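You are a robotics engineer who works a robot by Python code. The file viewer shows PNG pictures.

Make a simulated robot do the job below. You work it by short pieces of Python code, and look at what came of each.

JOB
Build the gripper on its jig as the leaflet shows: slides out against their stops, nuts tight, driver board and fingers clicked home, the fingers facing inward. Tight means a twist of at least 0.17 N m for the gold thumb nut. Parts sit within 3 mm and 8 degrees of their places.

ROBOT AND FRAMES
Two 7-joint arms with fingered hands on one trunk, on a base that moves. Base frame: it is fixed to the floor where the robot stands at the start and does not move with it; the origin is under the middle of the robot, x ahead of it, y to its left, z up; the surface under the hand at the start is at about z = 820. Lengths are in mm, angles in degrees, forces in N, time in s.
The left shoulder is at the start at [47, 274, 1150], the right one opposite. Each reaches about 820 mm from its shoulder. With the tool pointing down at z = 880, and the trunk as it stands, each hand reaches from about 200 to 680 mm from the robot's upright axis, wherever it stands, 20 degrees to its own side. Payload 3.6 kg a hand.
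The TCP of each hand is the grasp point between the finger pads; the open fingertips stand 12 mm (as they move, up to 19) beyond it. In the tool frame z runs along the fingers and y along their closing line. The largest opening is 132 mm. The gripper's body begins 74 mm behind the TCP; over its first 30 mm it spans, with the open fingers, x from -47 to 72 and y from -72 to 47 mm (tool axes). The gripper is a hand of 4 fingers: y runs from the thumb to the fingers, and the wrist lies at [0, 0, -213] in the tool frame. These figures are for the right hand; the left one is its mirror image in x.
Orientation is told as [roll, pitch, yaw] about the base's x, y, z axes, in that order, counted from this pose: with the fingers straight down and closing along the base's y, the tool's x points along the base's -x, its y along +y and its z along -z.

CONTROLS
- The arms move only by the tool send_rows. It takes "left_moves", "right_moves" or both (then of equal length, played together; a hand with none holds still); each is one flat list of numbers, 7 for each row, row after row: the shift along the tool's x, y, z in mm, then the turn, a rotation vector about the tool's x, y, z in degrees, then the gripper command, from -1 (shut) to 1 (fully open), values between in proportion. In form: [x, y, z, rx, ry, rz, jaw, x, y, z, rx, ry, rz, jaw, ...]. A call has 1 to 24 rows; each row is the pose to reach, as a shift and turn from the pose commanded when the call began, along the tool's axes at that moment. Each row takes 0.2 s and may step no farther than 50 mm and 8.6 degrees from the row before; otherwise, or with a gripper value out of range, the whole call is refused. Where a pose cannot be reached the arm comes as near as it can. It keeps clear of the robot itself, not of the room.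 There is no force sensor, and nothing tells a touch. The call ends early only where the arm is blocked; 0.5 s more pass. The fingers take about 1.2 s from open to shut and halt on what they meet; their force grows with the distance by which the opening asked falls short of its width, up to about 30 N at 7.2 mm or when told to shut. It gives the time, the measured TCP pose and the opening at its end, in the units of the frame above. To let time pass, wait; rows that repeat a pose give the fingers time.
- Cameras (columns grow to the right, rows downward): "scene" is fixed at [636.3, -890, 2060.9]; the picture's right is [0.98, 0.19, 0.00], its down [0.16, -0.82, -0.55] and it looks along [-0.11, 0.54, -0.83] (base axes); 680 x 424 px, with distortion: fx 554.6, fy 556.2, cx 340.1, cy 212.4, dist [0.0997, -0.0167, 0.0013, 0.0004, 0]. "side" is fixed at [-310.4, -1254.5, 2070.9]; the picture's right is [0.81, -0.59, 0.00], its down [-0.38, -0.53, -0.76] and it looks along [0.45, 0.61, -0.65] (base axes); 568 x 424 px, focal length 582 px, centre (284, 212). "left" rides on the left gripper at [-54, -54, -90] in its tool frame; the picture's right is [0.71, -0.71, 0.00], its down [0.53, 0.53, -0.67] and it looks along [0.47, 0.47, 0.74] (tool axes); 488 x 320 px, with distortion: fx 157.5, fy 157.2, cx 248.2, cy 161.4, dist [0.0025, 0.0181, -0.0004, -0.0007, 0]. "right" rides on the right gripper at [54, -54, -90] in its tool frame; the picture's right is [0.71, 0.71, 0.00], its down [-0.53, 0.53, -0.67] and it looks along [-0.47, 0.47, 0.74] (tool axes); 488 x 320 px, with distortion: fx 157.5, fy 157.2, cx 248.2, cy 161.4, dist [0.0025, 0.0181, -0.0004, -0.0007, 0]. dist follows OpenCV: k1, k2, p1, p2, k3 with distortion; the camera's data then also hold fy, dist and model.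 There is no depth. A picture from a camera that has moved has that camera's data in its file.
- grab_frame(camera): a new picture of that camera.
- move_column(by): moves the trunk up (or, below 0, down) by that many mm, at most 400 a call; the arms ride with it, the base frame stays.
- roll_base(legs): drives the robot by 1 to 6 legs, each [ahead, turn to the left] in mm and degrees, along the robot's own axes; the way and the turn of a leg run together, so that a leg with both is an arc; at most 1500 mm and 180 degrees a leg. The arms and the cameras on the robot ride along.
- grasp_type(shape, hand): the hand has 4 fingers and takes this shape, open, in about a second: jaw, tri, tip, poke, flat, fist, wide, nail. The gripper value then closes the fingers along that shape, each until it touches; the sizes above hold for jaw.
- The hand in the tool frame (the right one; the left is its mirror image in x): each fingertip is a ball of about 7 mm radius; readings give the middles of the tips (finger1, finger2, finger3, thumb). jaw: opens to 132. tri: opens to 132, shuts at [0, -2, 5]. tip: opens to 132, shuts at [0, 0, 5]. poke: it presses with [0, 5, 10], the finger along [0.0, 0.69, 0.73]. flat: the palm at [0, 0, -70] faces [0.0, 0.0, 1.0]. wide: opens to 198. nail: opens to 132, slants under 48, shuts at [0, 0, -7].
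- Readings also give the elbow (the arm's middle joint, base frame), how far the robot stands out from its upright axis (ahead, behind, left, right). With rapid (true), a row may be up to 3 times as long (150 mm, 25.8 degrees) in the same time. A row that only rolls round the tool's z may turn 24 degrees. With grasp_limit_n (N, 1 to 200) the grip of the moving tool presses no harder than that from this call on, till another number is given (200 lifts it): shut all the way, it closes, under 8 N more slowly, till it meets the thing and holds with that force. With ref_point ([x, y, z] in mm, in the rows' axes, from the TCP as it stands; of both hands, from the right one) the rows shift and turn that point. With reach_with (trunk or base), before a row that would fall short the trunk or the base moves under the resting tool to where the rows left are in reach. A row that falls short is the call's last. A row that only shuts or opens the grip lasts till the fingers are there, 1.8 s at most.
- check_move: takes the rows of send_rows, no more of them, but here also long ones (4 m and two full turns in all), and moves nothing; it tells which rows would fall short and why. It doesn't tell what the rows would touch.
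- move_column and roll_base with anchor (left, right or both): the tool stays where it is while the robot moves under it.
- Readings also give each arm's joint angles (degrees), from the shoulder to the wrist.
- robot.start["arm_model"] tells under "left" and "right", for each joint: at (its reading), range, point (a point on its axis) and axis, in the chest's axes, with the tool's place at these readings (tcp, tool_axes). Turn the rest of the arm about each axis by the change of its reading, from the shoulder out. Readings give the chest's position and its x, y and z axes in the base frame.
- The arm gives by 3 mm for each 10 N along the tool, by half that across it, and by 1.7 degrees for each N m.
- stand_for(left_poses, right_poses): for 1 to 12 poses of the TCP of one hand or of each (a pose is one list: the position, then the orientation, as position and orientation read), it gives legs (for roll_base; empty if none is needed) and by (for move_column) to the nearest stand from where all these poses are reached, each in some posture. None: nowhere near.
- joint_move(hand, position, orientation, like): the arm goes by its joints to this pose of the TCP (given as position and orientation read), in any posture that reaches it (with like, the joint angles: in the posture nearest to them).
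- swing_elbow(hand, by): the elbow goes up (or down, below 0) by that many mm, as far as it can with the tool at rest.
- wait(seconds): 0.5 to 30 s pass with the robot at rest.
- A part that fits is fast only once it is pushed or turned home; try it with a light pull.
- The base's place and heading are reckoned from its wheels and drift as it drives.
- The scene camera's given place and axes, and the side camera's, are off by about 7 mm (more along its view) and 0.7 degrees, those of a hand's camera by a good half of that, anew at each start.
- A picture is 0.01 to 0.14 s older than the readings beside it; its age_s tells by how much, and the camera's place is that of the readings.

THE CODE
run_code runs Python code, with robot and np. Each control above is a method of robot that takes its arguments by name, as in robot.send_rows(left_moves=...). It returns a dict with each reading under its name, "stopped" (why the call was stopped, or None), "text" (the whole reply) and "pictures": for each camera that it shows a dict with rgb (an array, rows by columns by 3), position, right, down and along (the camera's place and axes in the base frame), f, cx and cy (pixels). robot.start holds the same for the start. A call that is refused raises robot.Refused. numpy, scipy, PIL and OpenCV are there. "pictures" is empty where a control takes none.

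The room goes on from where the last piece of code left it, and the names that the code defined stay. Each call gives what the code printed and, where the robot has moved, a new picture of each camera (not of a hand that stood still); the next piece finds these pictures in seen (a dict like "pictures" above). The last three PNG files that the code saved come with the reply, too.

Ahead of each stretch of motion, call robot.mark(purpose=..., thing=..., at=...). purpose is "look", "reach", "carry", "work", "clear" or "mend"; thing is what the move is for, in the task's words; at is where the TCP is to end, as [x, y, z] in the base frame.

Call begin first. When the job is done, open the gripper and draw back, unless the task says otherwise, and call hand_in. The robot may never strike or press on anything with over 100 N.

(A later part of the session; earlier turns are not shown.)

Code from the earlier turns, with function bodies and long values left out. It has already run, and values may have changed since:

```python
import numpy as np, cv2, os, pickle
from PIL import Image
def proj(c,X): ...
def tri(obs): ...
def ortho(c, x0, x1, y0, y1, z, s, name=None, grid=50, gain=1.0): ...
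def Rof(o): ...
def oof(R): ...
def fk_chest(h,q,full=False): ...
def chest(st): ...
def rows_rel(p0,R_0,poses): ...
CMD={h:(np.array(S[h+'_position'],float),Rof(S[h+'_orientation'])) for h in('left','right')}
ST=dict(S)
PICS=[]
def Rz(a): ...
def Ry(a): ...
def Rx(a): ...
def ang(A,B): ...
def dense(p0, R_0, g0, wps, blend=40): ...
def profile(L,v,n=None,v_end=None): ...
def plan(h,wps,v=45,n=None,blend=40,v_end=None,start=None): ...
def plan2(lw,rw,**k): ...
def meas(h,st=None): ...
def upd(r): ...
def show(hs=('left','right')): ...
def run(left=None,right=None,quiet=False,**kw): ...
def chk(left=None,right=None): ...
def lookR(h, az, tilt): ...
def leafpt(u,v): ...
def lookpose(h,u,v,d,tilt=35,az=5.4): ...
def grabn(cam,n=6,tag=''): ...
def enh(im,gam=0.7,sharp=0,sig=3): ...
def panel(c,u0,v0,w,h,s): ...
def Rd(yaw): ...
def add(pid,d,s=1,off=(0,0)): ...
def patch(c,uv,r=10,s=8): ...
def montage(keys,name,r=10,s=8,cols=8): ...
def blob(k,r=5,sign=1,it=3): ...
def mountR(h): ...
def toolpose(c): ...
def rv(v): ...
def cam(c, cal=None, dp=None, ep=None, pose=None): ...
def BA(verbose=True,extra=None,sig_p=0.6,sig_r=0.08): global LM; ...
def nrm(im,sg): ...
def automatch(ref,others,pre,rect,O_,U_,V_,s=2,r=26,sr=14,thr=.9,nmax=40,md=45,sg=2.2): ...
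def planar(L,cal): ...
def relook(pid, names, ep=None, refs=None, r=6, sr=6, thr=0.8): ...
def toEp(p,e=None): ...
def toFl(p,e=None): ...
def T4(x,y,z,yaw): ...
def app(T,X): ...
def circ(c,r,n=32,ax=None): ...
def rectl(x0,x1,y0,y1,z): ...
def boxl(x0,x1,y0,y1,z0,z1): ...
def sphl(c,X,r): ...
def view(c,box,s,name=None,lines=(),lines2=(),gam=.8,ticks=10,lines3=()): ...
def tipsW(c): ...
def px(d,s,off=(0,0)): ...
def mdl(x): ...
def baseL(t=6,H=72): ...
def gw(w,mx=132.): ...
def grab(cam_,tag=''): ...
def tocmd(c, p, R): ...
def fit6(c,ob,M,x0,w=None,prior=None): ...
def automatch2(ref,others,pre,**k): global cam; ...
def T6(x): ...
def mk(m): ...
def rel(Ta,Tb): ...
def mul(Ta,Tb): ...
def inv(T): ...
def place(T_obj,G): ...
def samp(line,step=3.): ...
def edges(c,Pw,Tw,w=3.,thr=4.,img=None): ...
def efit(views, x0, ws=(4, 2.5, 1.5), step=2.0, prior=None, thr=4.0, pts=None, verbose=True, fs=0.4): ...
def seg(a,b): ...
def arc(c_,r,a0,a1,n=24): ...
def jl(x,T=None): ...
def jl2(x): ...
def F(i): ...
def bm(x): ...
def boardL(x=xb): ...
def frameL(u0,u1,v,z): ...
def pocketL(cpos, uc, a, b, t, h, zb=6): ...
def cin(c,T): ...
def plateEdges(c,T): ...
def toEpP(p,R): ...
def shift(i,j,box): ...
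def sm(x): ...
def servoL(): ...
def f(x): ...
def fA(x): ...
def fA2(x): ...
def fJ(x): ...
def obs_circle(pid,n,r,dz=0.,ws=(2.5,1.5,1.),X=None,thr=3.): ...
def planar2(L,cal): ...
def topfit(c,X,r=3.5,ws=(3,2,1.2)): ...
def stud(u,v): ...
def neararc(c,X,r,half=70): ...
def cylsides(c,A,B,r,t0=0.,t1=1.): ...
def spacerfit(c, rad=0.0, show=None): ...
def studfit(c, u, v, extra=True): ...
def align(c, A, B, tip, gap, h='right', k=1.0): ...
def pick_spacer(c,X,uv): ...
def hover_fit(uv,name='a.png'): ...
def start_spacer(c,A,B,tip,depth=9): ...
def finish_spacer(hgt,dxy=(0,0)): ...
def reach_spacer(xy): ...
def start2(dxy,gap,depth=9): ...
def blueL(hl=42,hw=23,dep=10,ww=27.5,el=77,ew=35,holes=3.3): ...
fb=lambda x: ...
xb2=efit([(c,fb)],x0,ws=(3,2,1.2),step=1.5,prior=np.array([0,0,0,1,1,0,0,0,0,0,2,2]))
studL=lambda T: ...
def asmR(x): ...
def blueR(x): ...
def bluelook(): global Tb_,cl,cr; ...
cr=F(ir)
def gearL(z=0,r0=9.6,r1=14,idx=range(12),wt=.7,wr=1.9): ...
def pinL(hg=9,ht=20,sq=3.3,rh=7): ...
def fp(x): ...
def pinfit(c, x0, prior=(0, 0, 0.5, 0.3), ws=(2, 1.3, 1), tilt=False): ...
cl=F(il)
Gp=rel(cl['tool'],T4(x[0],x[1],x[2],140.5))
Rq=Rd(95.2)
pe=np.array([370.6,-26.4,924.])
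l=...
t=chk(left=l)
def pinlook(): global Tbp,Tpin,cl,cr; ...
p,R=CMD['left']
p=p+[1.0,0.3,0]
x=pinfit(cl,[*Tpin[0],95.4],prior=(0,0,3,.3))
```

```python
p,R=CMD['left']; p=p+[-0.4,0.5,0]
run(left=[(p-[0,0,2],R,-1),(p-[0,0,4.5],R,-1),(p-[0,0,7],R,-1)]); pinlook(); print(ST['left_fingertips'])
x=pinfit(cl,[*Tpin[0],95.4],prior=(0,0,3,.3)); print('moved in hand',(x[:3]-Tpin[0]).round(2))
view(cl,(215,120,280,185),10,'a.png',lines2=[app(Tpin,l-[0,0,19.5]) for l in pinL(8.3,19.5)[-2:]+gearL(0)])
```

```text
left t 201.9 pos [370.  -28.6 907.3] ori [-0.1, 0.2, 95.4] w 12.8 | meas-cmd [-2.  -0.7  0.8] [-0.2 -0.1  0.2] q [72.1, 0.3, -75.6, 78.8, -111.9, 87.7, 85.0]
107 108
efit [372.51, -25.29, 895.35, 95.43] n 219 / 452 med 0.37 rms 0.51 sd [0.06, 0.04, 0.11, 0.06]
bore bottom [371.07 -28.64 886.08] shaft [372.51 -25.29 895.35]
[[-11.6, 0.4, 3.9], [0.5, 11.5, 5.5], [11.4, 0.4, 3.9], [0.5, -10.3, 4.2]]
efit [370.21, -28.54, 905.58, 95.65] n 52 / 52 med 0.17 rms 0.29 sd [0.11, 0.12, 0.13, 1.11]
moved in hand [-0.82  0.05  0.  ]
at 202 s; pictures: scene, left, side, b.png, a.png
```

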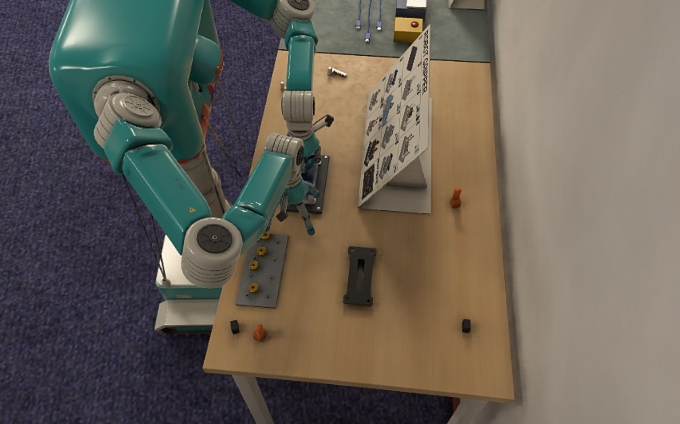

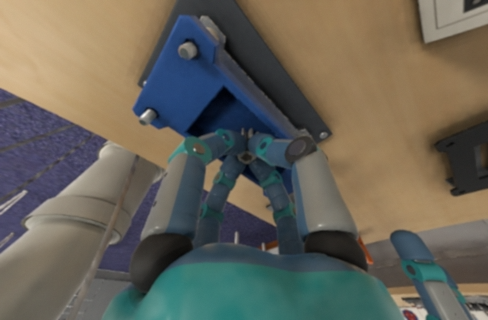

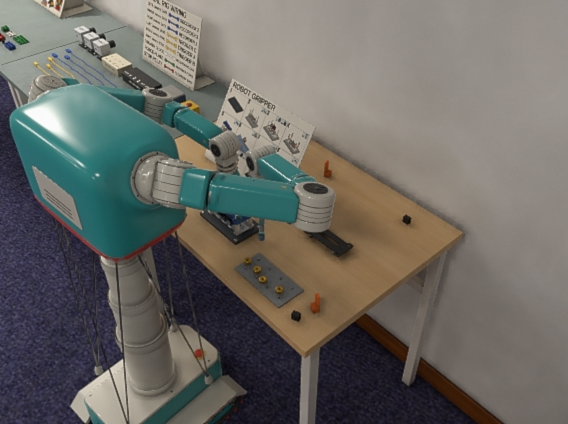

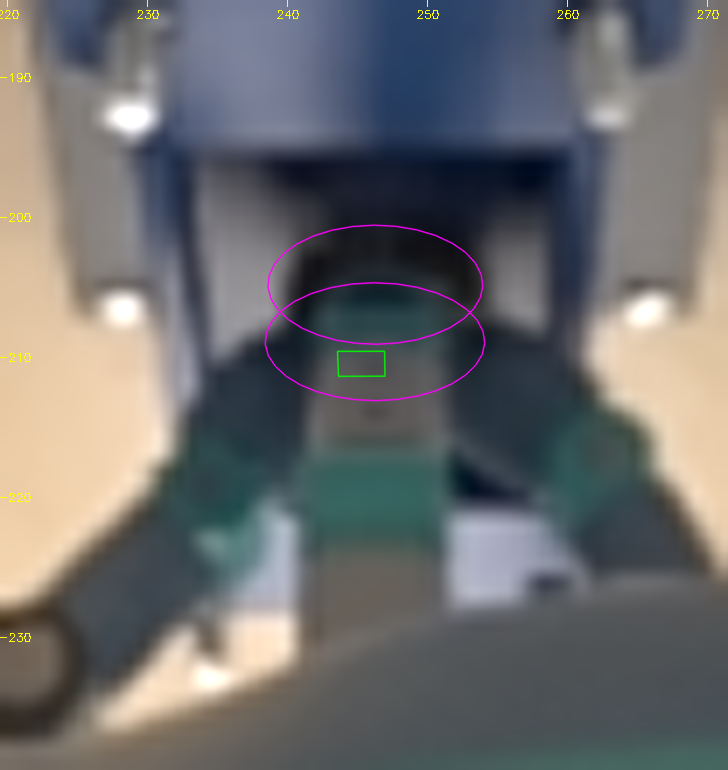

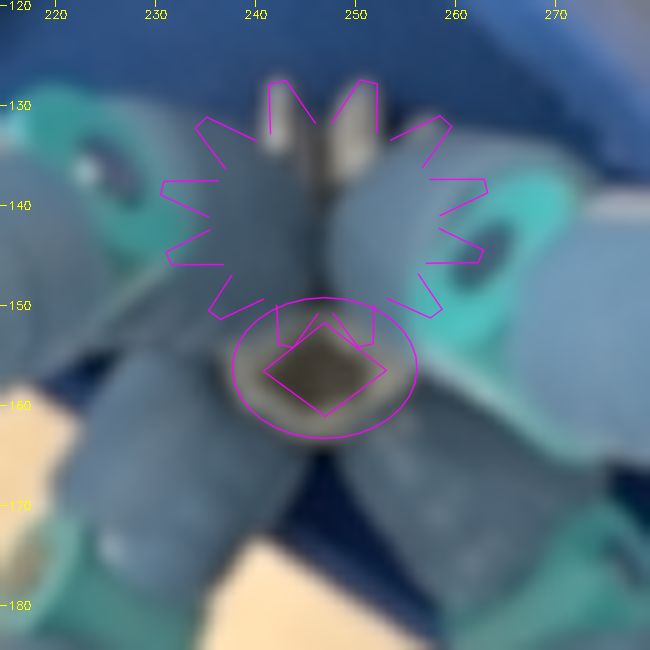

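```python
ims=[view(F(i),(212,140,282,235),6,gam=.6) for i in (98,104,106,108)]
Image.fromarray(np.hstack(ims)).save('a.png')
for i in (104,106,108):
    cr=F(i)
    xa_=efit([(cr,asmR)],[370.1,-26.1,834,95.4],ws=(2,1.2,1),step=1.,prior=np.array([0,0,3.,2.]))
    print(shift(104,i,(215,140,280,156)),shift(104,i,(224,155,270,170)),shift(104,i,(222,170,272,184)),shift(104,i,(224,188,236,196)),shift(104,i,(222,202,232,211)))
ims=[view(F(i),(120,0,350,160),2.8,gam=.6) for i in (103,107)]
Image.fromarray(np.hstack(ims)).save('b.png')
f=lambda x:[app(T4(*x),l) for l in blueL(*xb2[6:],holes=0)[:-1]]
view(F(107),(120,0,380,230),4.5,'c.png',lines=f([372.51, -25.29, 895.35, 95.43]),lines2=f([372.0, -27.72, 894.31, 95.44]))
```

```text
efit [371.0, -27.75, 834.01, 95.34] n 245 / 309 med 0.15 rms 0.36 sd [0.21, 0.16, 0.13, 0.19]
(array([ 0.05, -0.01], dtype=float32), 0.997) (array([ 0.02, -0.03], dtype=float32), 0.999) (array([ 0.05, -0.01], dtype=float32), 0.999) (array([-0.01, -0.07], dtype=float32), 0.996) (array([-0.06,  0.01], dtype=float32), 0.998)
efit [371.15, -27.75, 834.01, 95.25] n 255 / 309 med 0.16 rms 0.32 sd [0.25, 0.16, 0.13, 0.23]
(array([0.09, 0.04], dtype=float32), 0.995) (array([-0.02, -0.03], dtype=float32), 0.991) (array([0.07, 0.1 ], dtype=float32), 0.974) (array([0.01, 0.18], dtype=float32), 0.971) (array([-0.06,  0.1 ], dtype=float32), 0.993)
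efit [370.88, -27.56, 834.1, 95.34] n 263 / 309 med 0.21 rms 0.36 sd [0.21, 0.18, 0.17, 0.18]
(array([-0.01, -0.1 ], dtype=float32), 0.993) (array([-0.07, -0.1 ], dtype=float32), 0.992) (array([ 0.01, -0.2 ], dtype=float32), 0.955) (array([-0.03, -0.02], dtype=float32), 0.897) (array([-0.25, -0.17], dtype=float32), 0.986)
at 202 s; pictures: a.png, b.png, c.png
```

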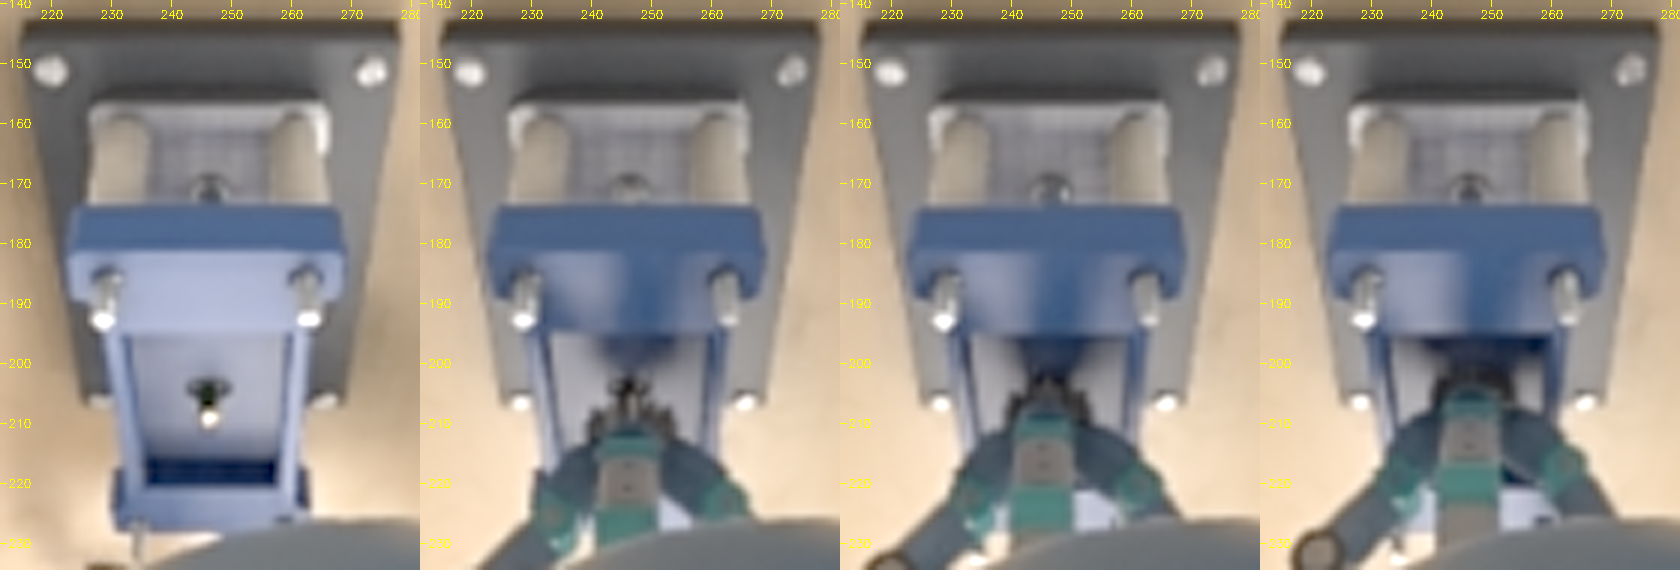

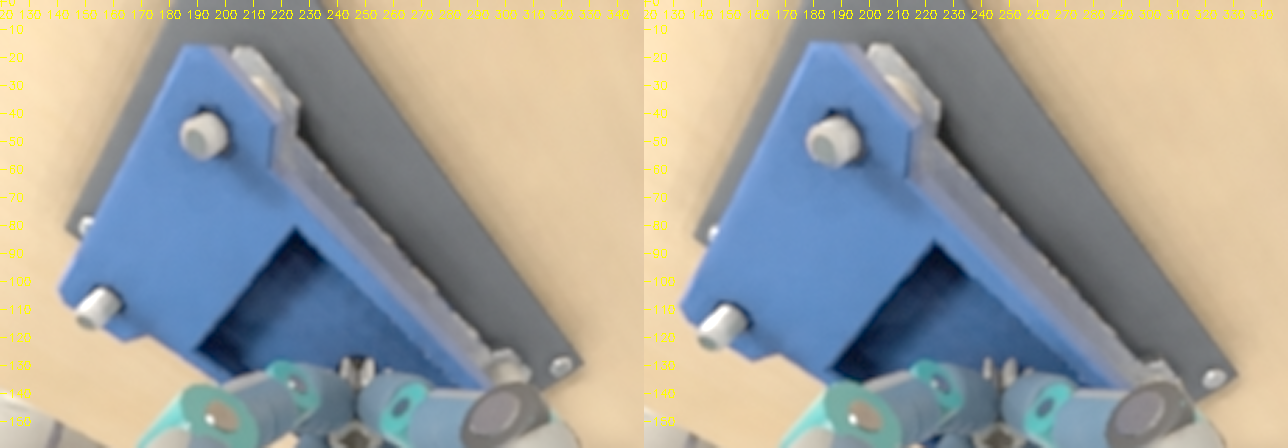

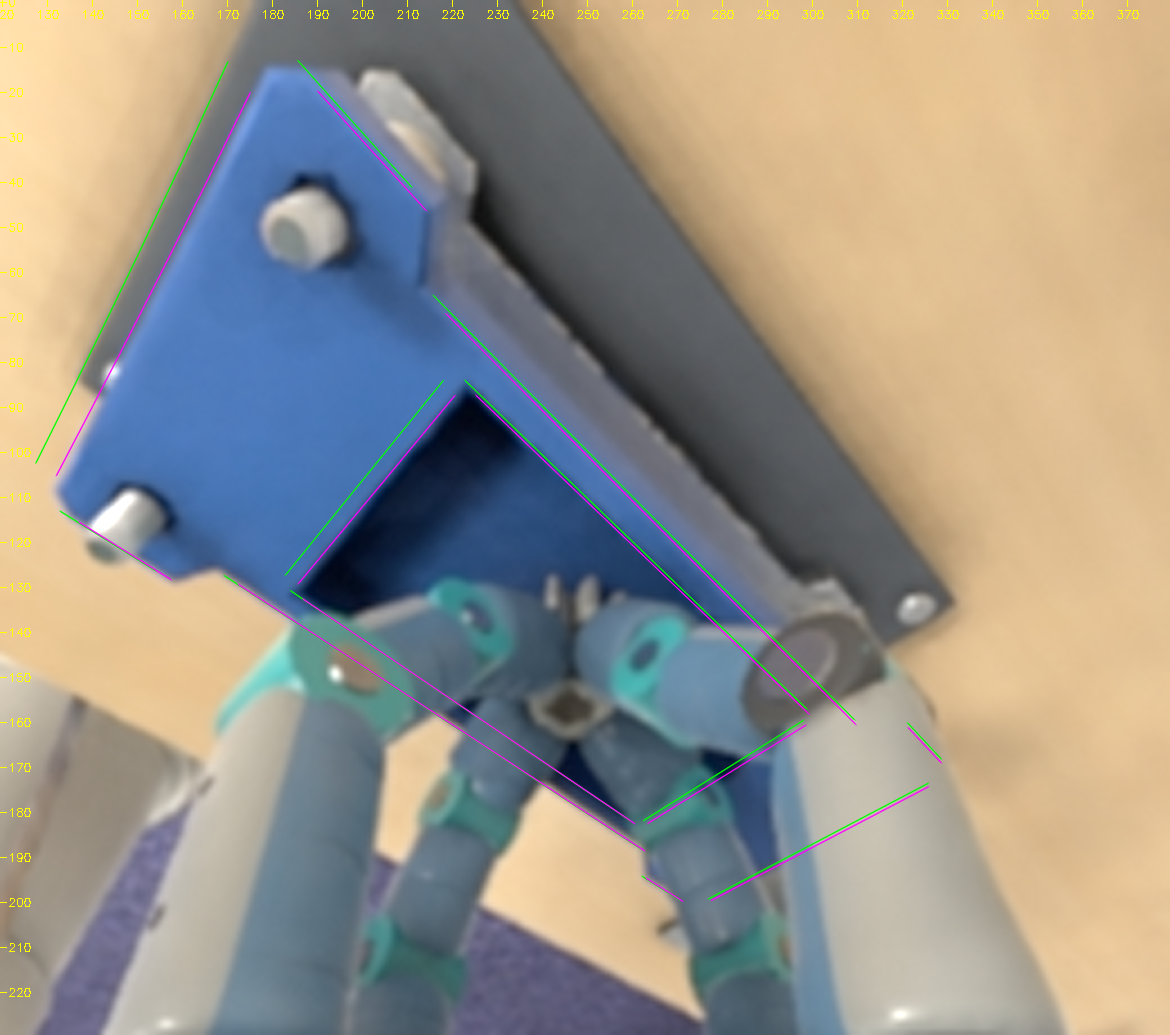

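```python
p,R=CMD['left']
robot.mark(purpose='clear',thing='pinion',at=[float(p[0]),float(p[1]),945.])
run(left=[(p+[0,0,1.5],R,gw(24))]+plan('left',[(p+[0,0,14],R,gw(28)),(p+[0,6,38],Rd(102),gw(60))],v=16,blend=8,start=(p+[0,0,1.5],R,gw(24))))
cl=grabn('left',8,'pinion placed'); il=len(PICS)-1; cl=F(il)
cr=grabn('right',8,'pinion placed'); ir=len(PICS)-1; cr=F(ir); print(il,ir)
f=lambda x:[app(T4(*x),l) for l in blueL(*xb2[6:],holes=0)[:-1]+[circ([a,b,12.5],2.3) for a in(-66,66) for b in(-25,25)]]
x=efit([(cl,f)],[372,-27.6,894.5,95.4],ws=(2,1.5,1.),step=1.5); Tbp=T4(*x)
Tq=mul(Tbp,T4(0,0,-9.7,0))
a=view(cl,(215,100,285,170),10,lines=f(x),lines2=[app(Tq,l) for l in pinL(8.3,19.5)])
Image.fromarray(np.hstack([a,view(cl,(215,100,285,170),10,gam=.6)])).save('a.png')
view(cr,(220,180,272,235),14,'b.png',lines2=[app(Tq,l) for l in [circ([0,0,0],14),circ([0,0,8.3],14),circ([0,0,19.5],7)]],gam=.6)
```

```text
left t 203.6 pos [372.7 -21.1 944.3] ori [0.1, -0.1, 101.9] w 58.4 | meas-cmd [ 0.7  0.8 -0.2] [ 0.1  0.1 -0.1] q [74.6, 2.2, -71.9, 82.4, -109.5, 92.1, 92.6]
109 110
efit [372.35, -26.62, 894.1, 95.44] n 366 / 452 med 0.26 rms 0.41 sd [0.05, 0.04, 0.11, 0.05]
at 204 s; pictures: scene, left, side, a.png, b.png
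```

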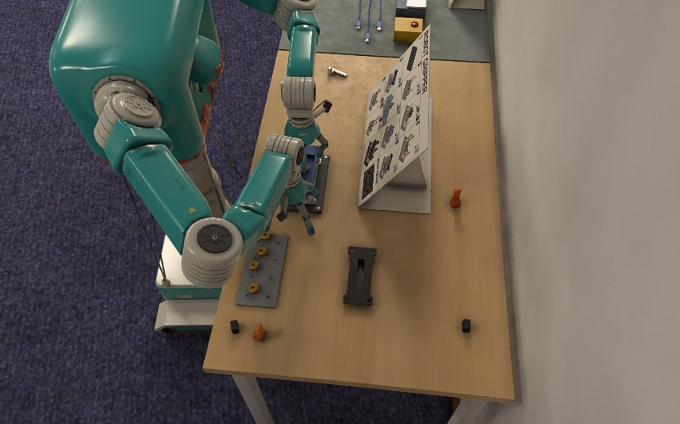

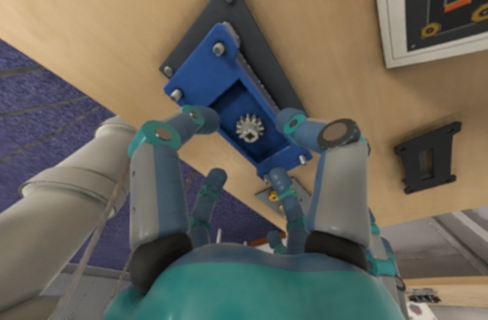

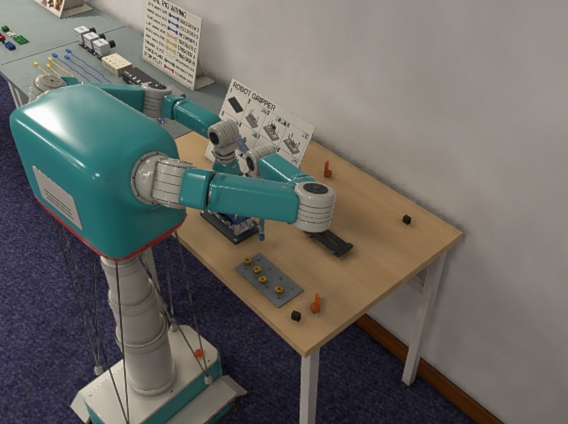

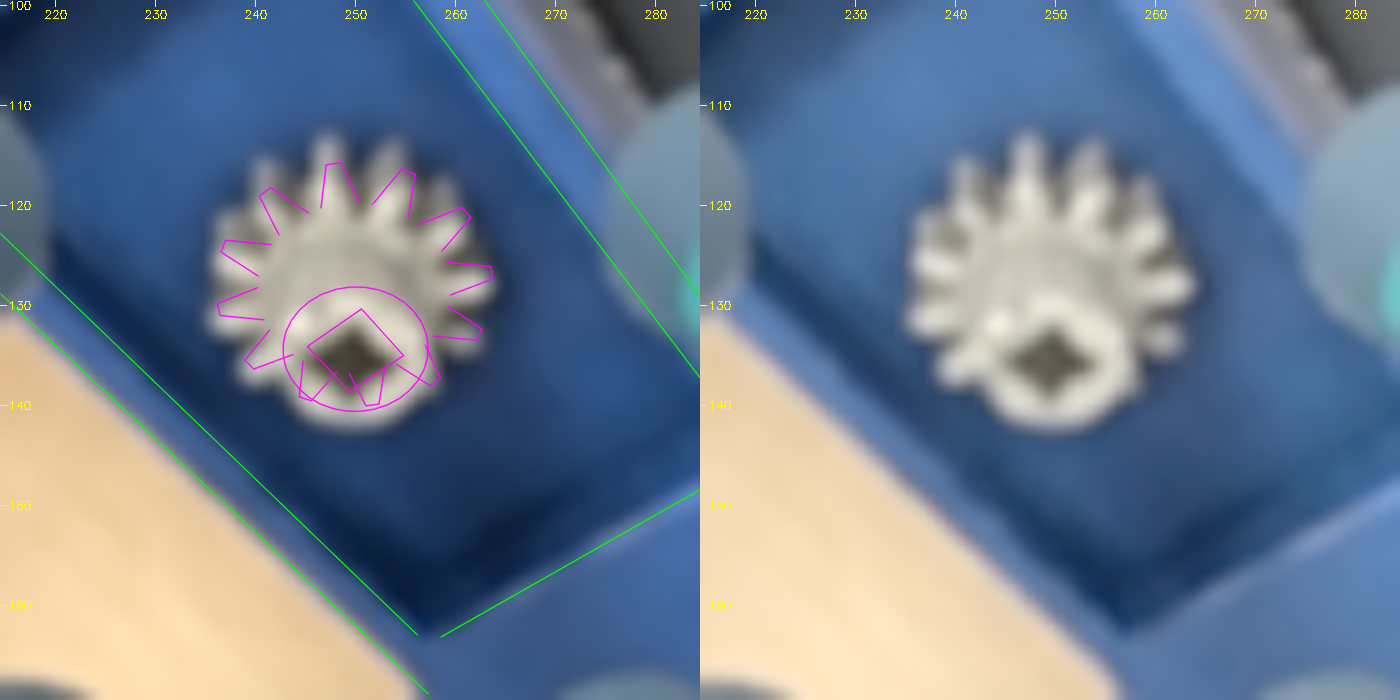

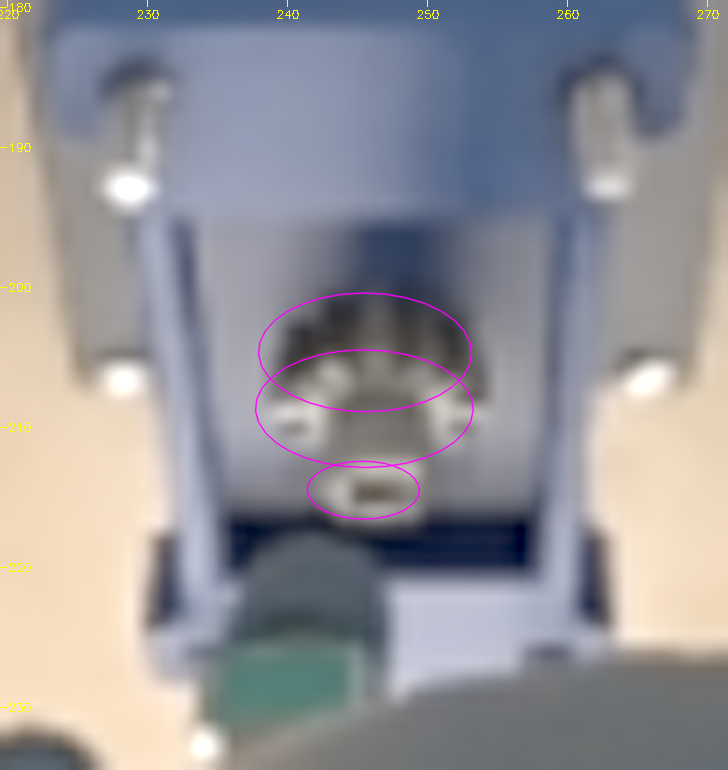

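```python
ims=[ortho(F(i),190,290,270,380,830,5,grid=20,gain=1.2) for i in (31,65)]+[ortho(F(11),190,290,270,380,830,5,grid=20,gain=1.2)]
ims2=[ortho(F(i),320,420,350,460,830,5,grid=20,gain=1.2) for i in (31,65,11)]
Image.fromarray(np.vstack([np.hstack(ims),np.hstack(ims2)])).save('a.png')
Image.fromarray(np.hstack([view(F(31),(120,15,200,75),9),view(F(65),(160,15,220,60),12)])).save('b.png')
for i,c in enumerate(PICS[:14]): print(i,c['cam'],c.get('tag'))
```

```text
0 scene start
1 right start
2 left start
3 side start
4 left leaf
5 right leaf
6 scene leaf
7 side leaf
8 right leaf
9 left leaf
10 right jig0
11 left leftparts0
12 scene s1
13 side s1
at 204 s; pictures: a.png, b.png
```

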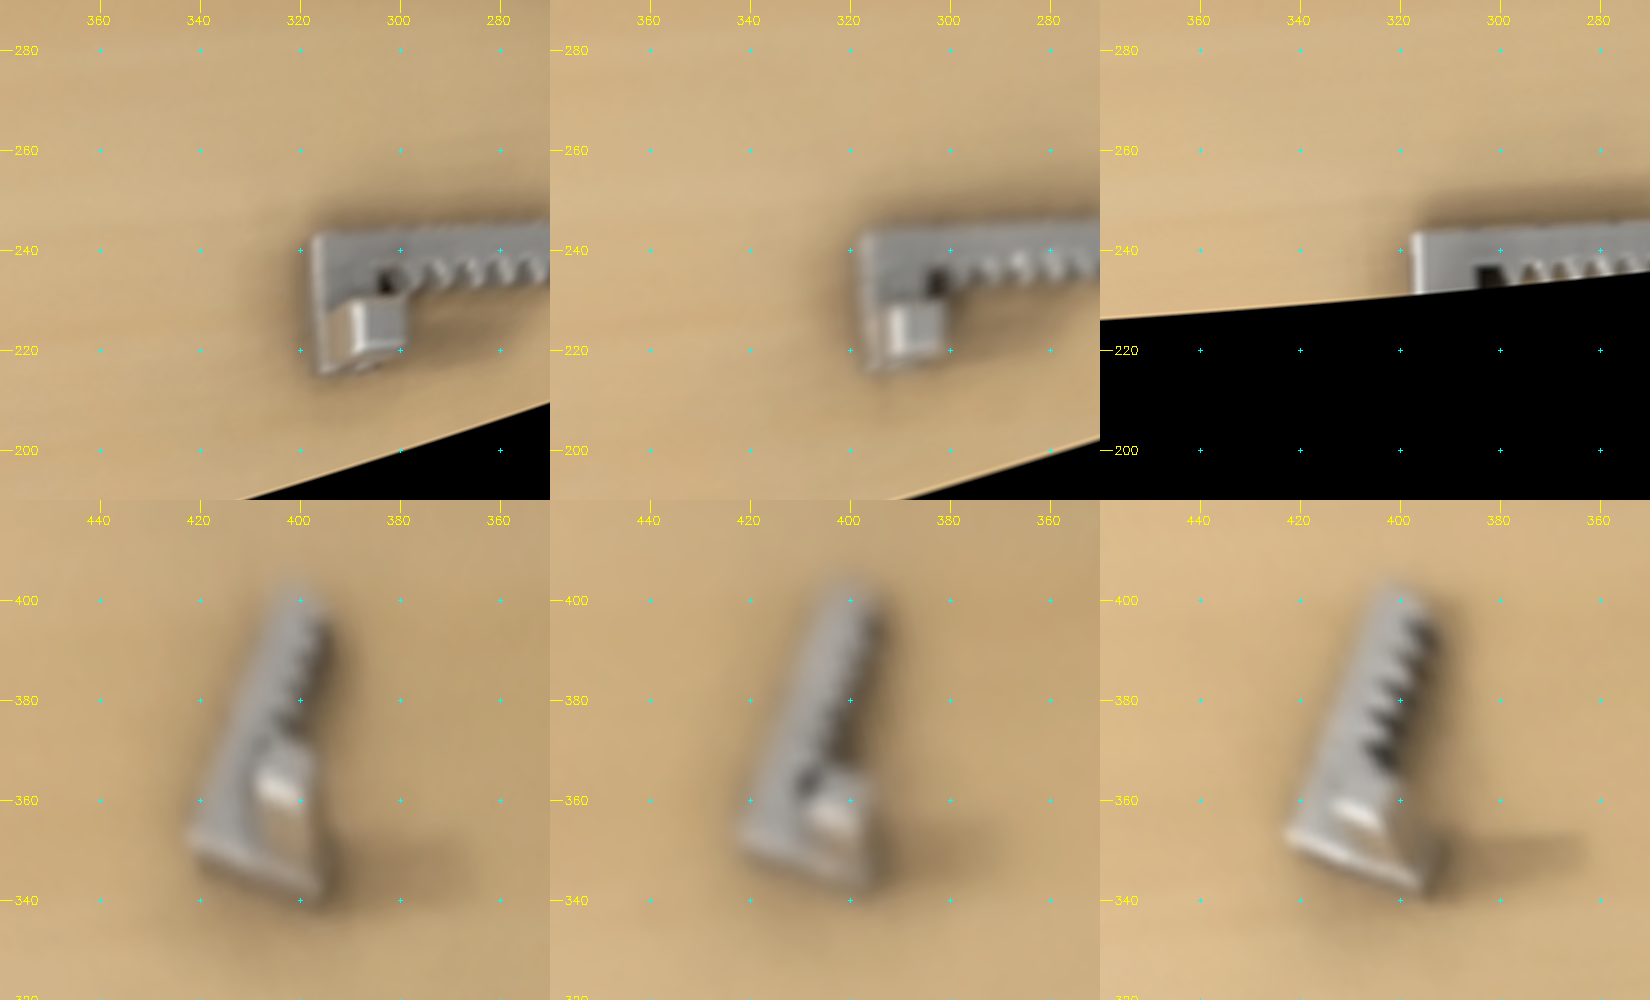

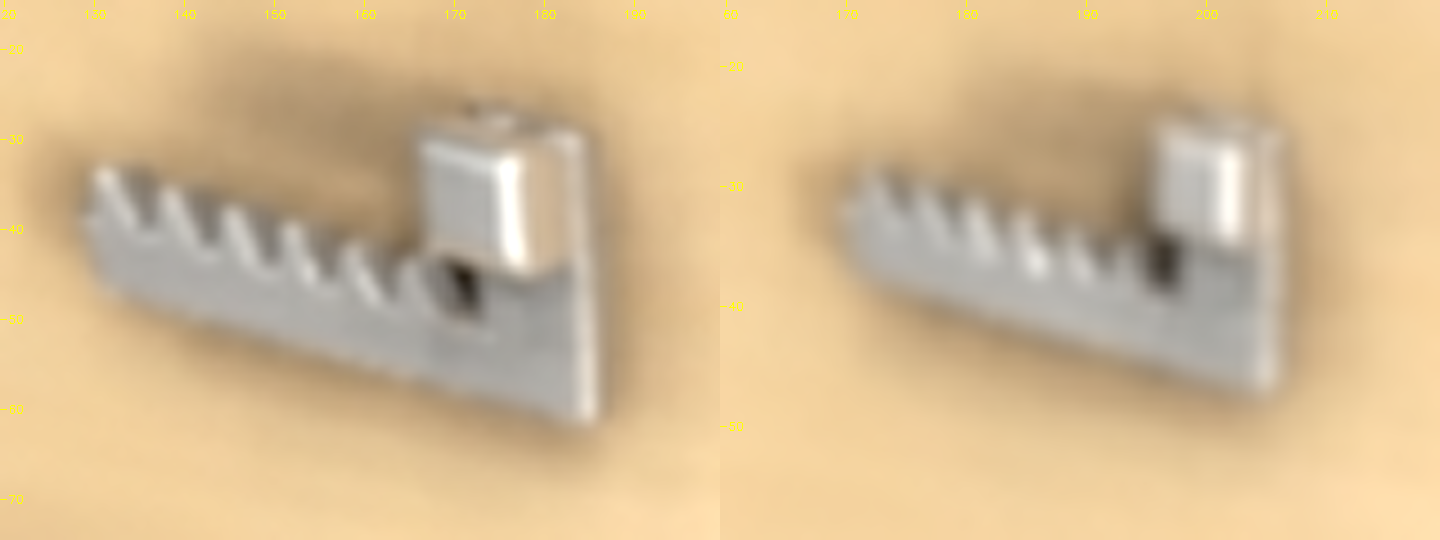

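```python
def rackL(h=8,H=28,e=6,back=22,side=6,end=47,t0=13,tip=10.3,root=14.6,pw=5,teeth=True,post=True):
    L=[seg([-end+1,-back,h],[e-1,-back,h]),seg([e,-back+1,h],[e,side-1,h]),seg([-end,-back+1,h],[-end,-root-1,h])]
    if teeth:
        for k in range(6):
            x=-t0-k*6.283; L.append(np.array([[x-2.3,-root,h],[x-.7,-tip,h],[x+.7,-tip,h],[x+2.3,-root,h]]))
    if post: L.append(rectl(-pw,pw,-pw,pw,H))
    return L
T1=T4(222.5,311,821,93.5); T2=T4(351,403,821,160)
def shw(name,k={}):
    a=[view(F(31),(120,15,200,75),7,lines=[app(T1,l) for l in rackL(**k)]),view(F(65),(160,15,220,60),9.34,lines=[app(T1,l) for l in rackL(**k)]),view(F(11),(170,0,250,30),7,lines=[app(T1,l) for l in rackL(**k)])]
    b=[]
    for i in (31,65,11):
        c=F(i); q=proj(c,[app(T2,[-18,-8,12])])[0]; b.append(view(c,(q[0]-28,q[1]-21,q[0]+28,q[1]+21),10,lines=[app(T2,l) for l in rackL(**k)]))
    im=np.zeros((840,1680,3),np.uint8)
    for j,(x,y) in enumerate(zip(a,b)):
        x=x[:420,:560]; y=y[:420,:560]; im[:x.shape[0],560*j:560*j+x.shape[1]]=x; im[420:420+y.shape[0],560*j:560*j+y.shape[1]]=y
    Image.fromarray(im).save(name)
shw('a.png')
```

```text
at 204 s; pictures: a.png
```

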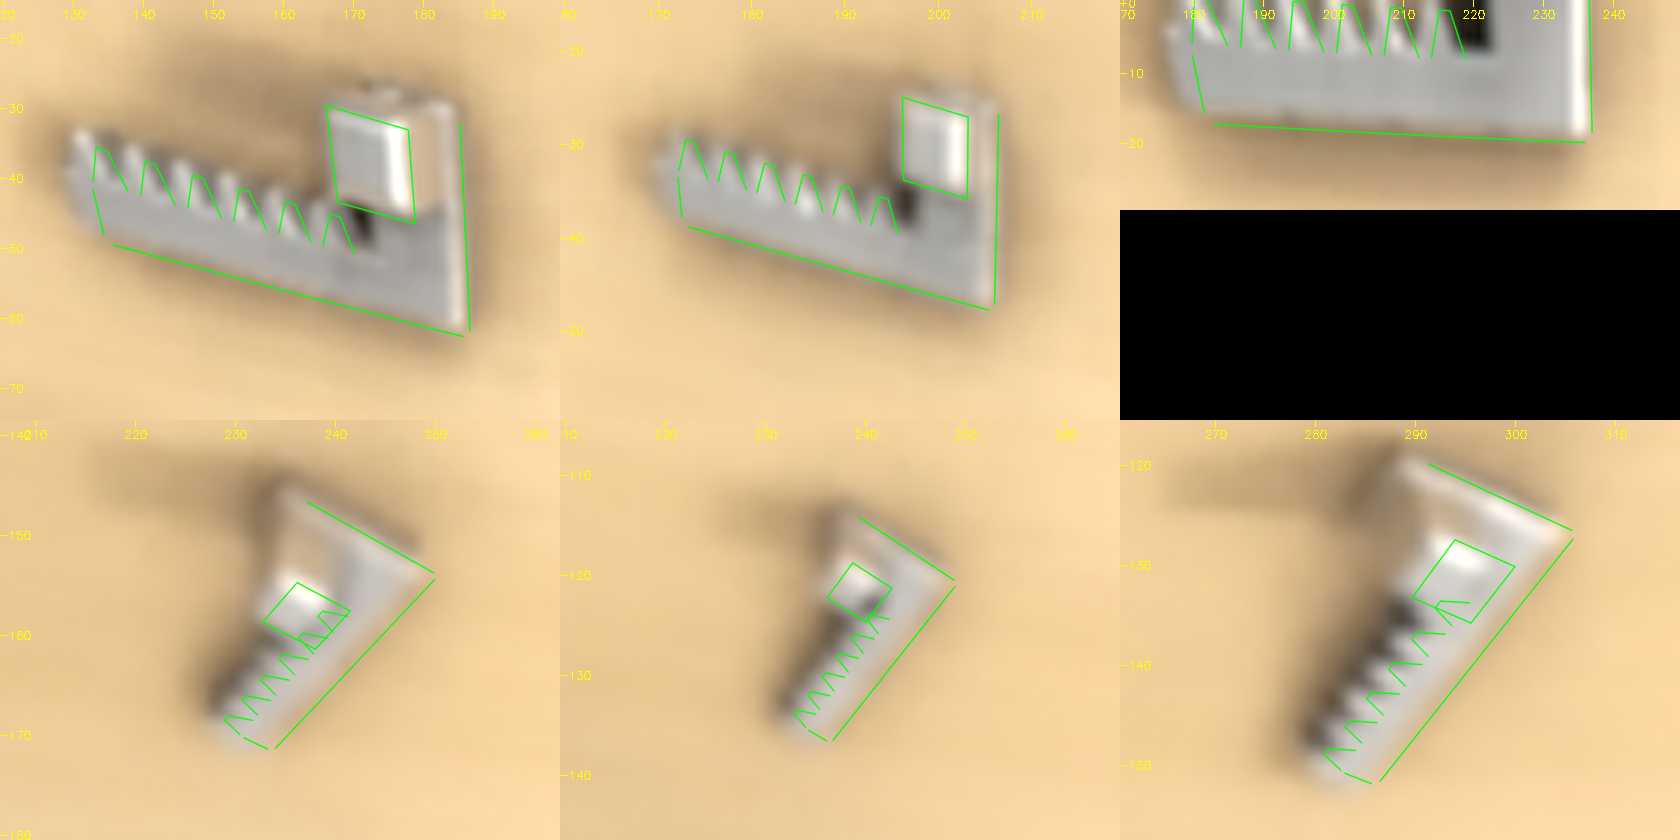

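```python
robot.mark(purpose='reach',thing='slide',at=[222.5,311.,848.])
R1=Rd(3.5); p=CMD['left'][0]
l=plan('left',[([340,110,945],Rd(60),gw(50)),([240,290,905],Rd(8),gw(38)),([222.5,311,885],R1,gw(36)),([222.5,311,866],R1,gw(36))],v=45,blend=25,v_end=7)
print(len(l)); t=chk(left=l)
if 'every row' in t: r=run(left=l)
cl=grabn('left',8,'slide1 hover'); il=len(PICS)-1; cl=F(il); print(il,cl['tool'][0])
a=view(cl,(200,70,310,180),6.5,lines=[app(T1,l) for l in rackL(t0=14.7,end=49,back=21.5,H=27.5)])
Image.fromarray(np.hstack([a,view(cl,(200,70,310,180),6.5)])).save('a.png')
```

```text
16
every row is in reach
left t 207.3 pos [221.4 310.2 863.7] ori [0.3, -0.2, 3.4] w 36.1 | meas-cmd [-1.1 -0.8 -2.3] [ 0.3 -0.2 -0.1] q [55.5, 66.3, -91.1, 135.4, -125.2, 70.4, -10.0]
111 [221.58259721 310.73835317 863.88759324]
at 207 s; pictures: scene, left, side, a.png
```

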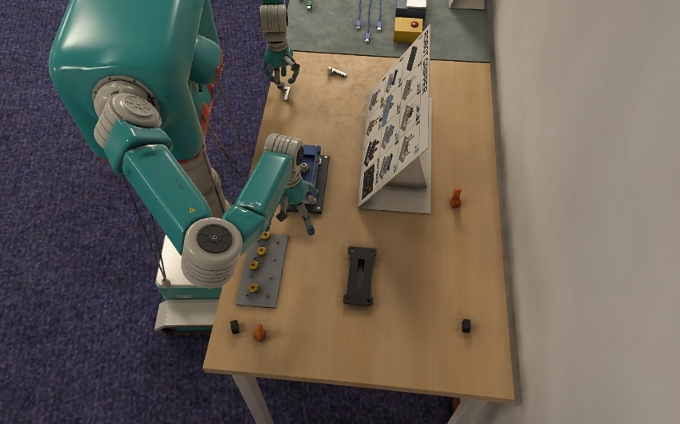

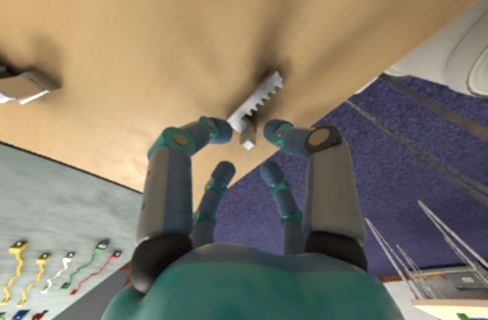

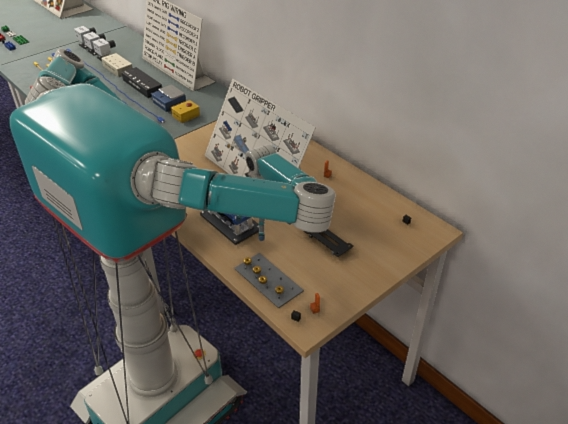

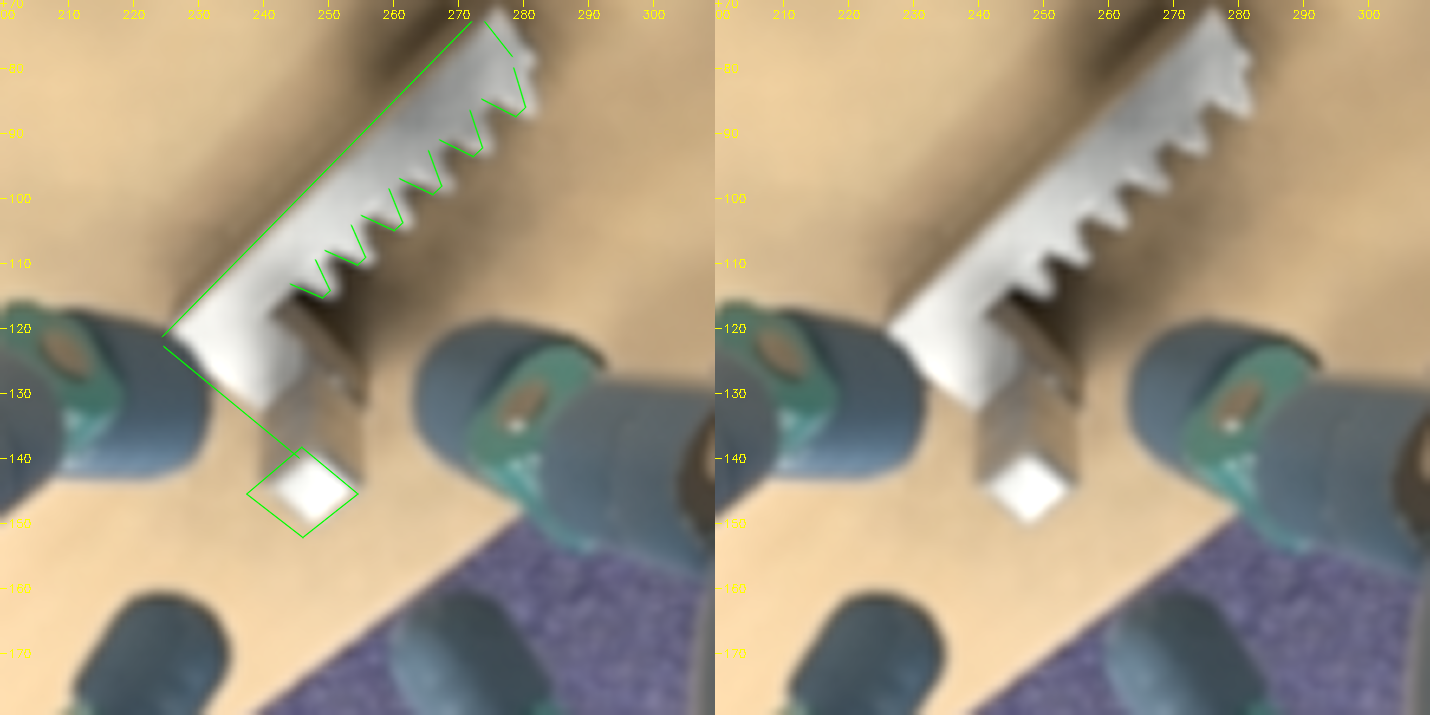

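```python
def rk(x,j):
    # x: pose(3) of view 0, offsets of view 1,2 (2 each), dims
    off=[np.zeros(2),x[3:5],x[5:7]][j]; T=T4(x[0]+off[0],x[1]+off[1],821,x[2])
    h,H,e,back,end,t0,tip,root,pw=x[7:]
    L=rackL(h,H,e,back,6,end,t0,tip,root,pw)
    if j==0: L=[L[0]]+L[2:]+[seg([5,-5,h+3],[5,-5,H-3]),seg([-5,5,h+3],[-5,5,H-3])]
    else: L=L[:-1]+[rectl(-4.9,4.9,-4.9,4.9,H-1.5)]
    return [app(T,l) for l in L]
x0=[221.8,310.3,93.5,.5,.5,.5,.5,8,27.5,6,21.2,49,14.7,10.3,14.6,3.5]
xr=efit([(cl,lambda x:rk(x,0)),(F(31),lambda x:rk(x,1)),(F(65),lambda x:rk(x,2))],x0,ws=(2,1.4,1),step=.7,prior=np.array([0,0,0,.7,.7,.7,.7,1,.3,0,0,0,0,0,0,0]))
a=view(cl,(215,60,295,160),7,lines=rk(xr,0)); b=view(F(31),(120,5,200,105),7,lines=rk(xr,1))
Image.fromarray(np.hstack([a,b])).save('a.png')
```

```text
efit [222.34, 309.47, 92.93, 0.0, 0.33, 0.24, 0.9, 7.7, 27.55, 6.46, 21.48, 49.14, 13.87, 9.76, 13.85, 3.76] n 775 / 781 med 0.14 rms 0.26 sd [0.13, 0.12, 0.1, 0.17, 0.19, 0.15, 0.16, 0.3, 0.25, 0.09, 0.08, 0.15, 0.09, 0.09, 0.17, 0.07]
at 207 s; pictures: a.png
```

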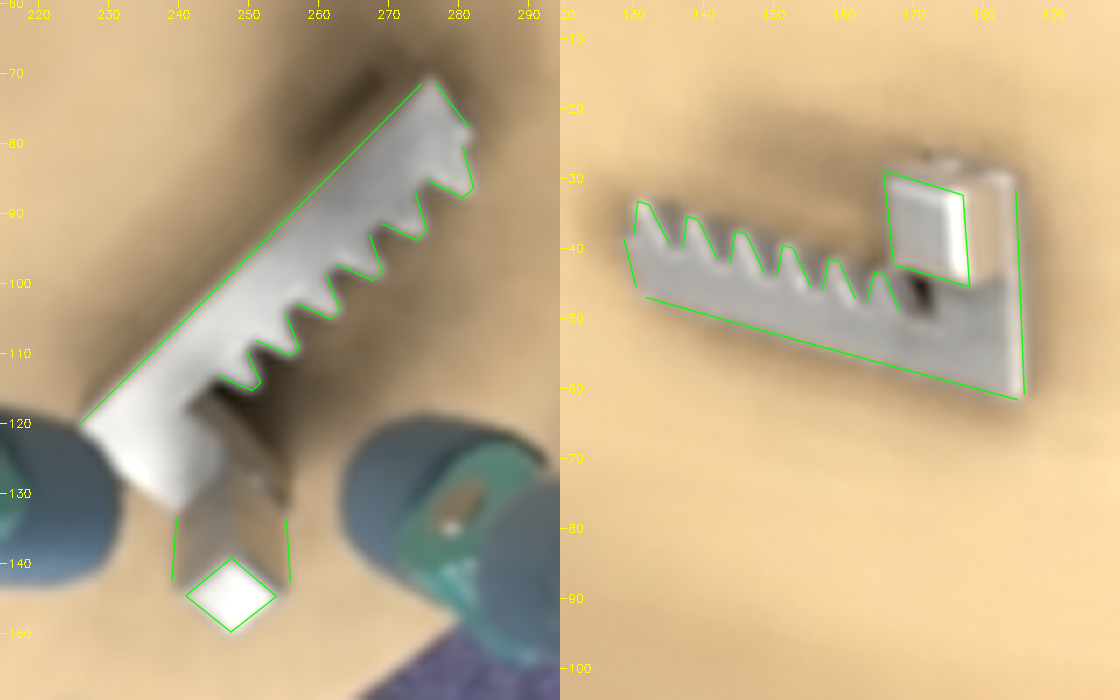

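```python
RK=dict(h=7.9,H=27.6,e=6.46,back=21.48,side=6,end=49.14,t0=13.87,tip=9.76,root=13.85,pw=3.76)
p,R=tocmd(cl,[222.3,309.5,846.5],Rd(2.9)); p0=CMD['left'][0]; print(p-p0)
run(left=[(p0+(p-p0)*[1,1,.5],R,gw(30)),(p+[0,0,1.5],R,gw(24)),(p,R,gw(22)),(p,R,-1),(p,R,-1),(p,R,-1)],grasp_limit_n=12); print(ST['left_fingertips'])
robot.mark(purpose='carry',thing='slide',at=[367.,9.,911.])
run(left=plan('left',[(p+[6,-4,32],R,-1)],v=11)); print(ST['left_fingertips'])
cl=grabn('left',8,'slide1 lifted'); il=len(PICS)-1; cl=F(il); print(il,cl['tool'][0])
def rackfit(c,x0,sel=None,prior=(0,0,.6,.3,.3,0),ws=(3,2,1.2)):
    def f(x):
        L=rackL(**RK); L=[seg([-48,-21.48,7.9],[-14,-21.48,7.9])]+L[2:3]+L[4:] if sel is None else [L[i] for i in sel]
        return [app(T6(x),l-[0,0,27.6]) for l in L]
    x=efit([(c,f)],x0,ws=ws,step=.7,prior=np.array(prior)); return x,f(x)
x,L=rackfit(cl,[*(cl['tool'][0]+[0,0,2]),0,0,92.9])
a=view(cl,(215,60,315,180),6,lines=L); Image.fromarray(np.hstack([a,view(cl,(215,60,315,180),6)])).save('a.png')
```

```text
[  0.71740279  -1.23835317 -17.38759324]
left t 209.8 pos [221.3 309.9 846.7] ori [-0.1, 0.2, 2.9] w 5.1 | meas-cmd [-1.9  0.1 -1.9] [ 0.2 -0.  -0. ] q [53.8, 65.0, -91.8, 132.6, -126.4, 68.5, -11.6]
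[[-9.4, -0.4, 4.6], [0.2, 8.8, 6.0], [8.6, -0.4, 4.8], [-0.1, -9.0, 5.7]]
left t 211.2 pos [228.4 308.6 879.2] ori [-0.1, 0.2, 2.9] w 5.0 | meas-cmd [-0.8  2.8 -1.4] [ 0.2 -0.  -0. ] q [57.3, 66.9, -89.3, 136.0, -121.2, 71.1, -11.6]
[[-9.4, -0.4, 4.6], [0.2, 8.8, 6.0], [8.6, -0.4, 4.8], [-0.1, -9.0, 5.7]]
112 [228.60159284 308.17601431 879.05806945]
efit [228.57, 307.31, 881.35, 0.81, 1.79, 93.37] n 172 / 175 med 0.37 rms 0.47 sd [0.28, 0.21, 0.41, 0.89, 0.83, 0.41]
at 211 s; pictures: scene, left, side, a.png
```

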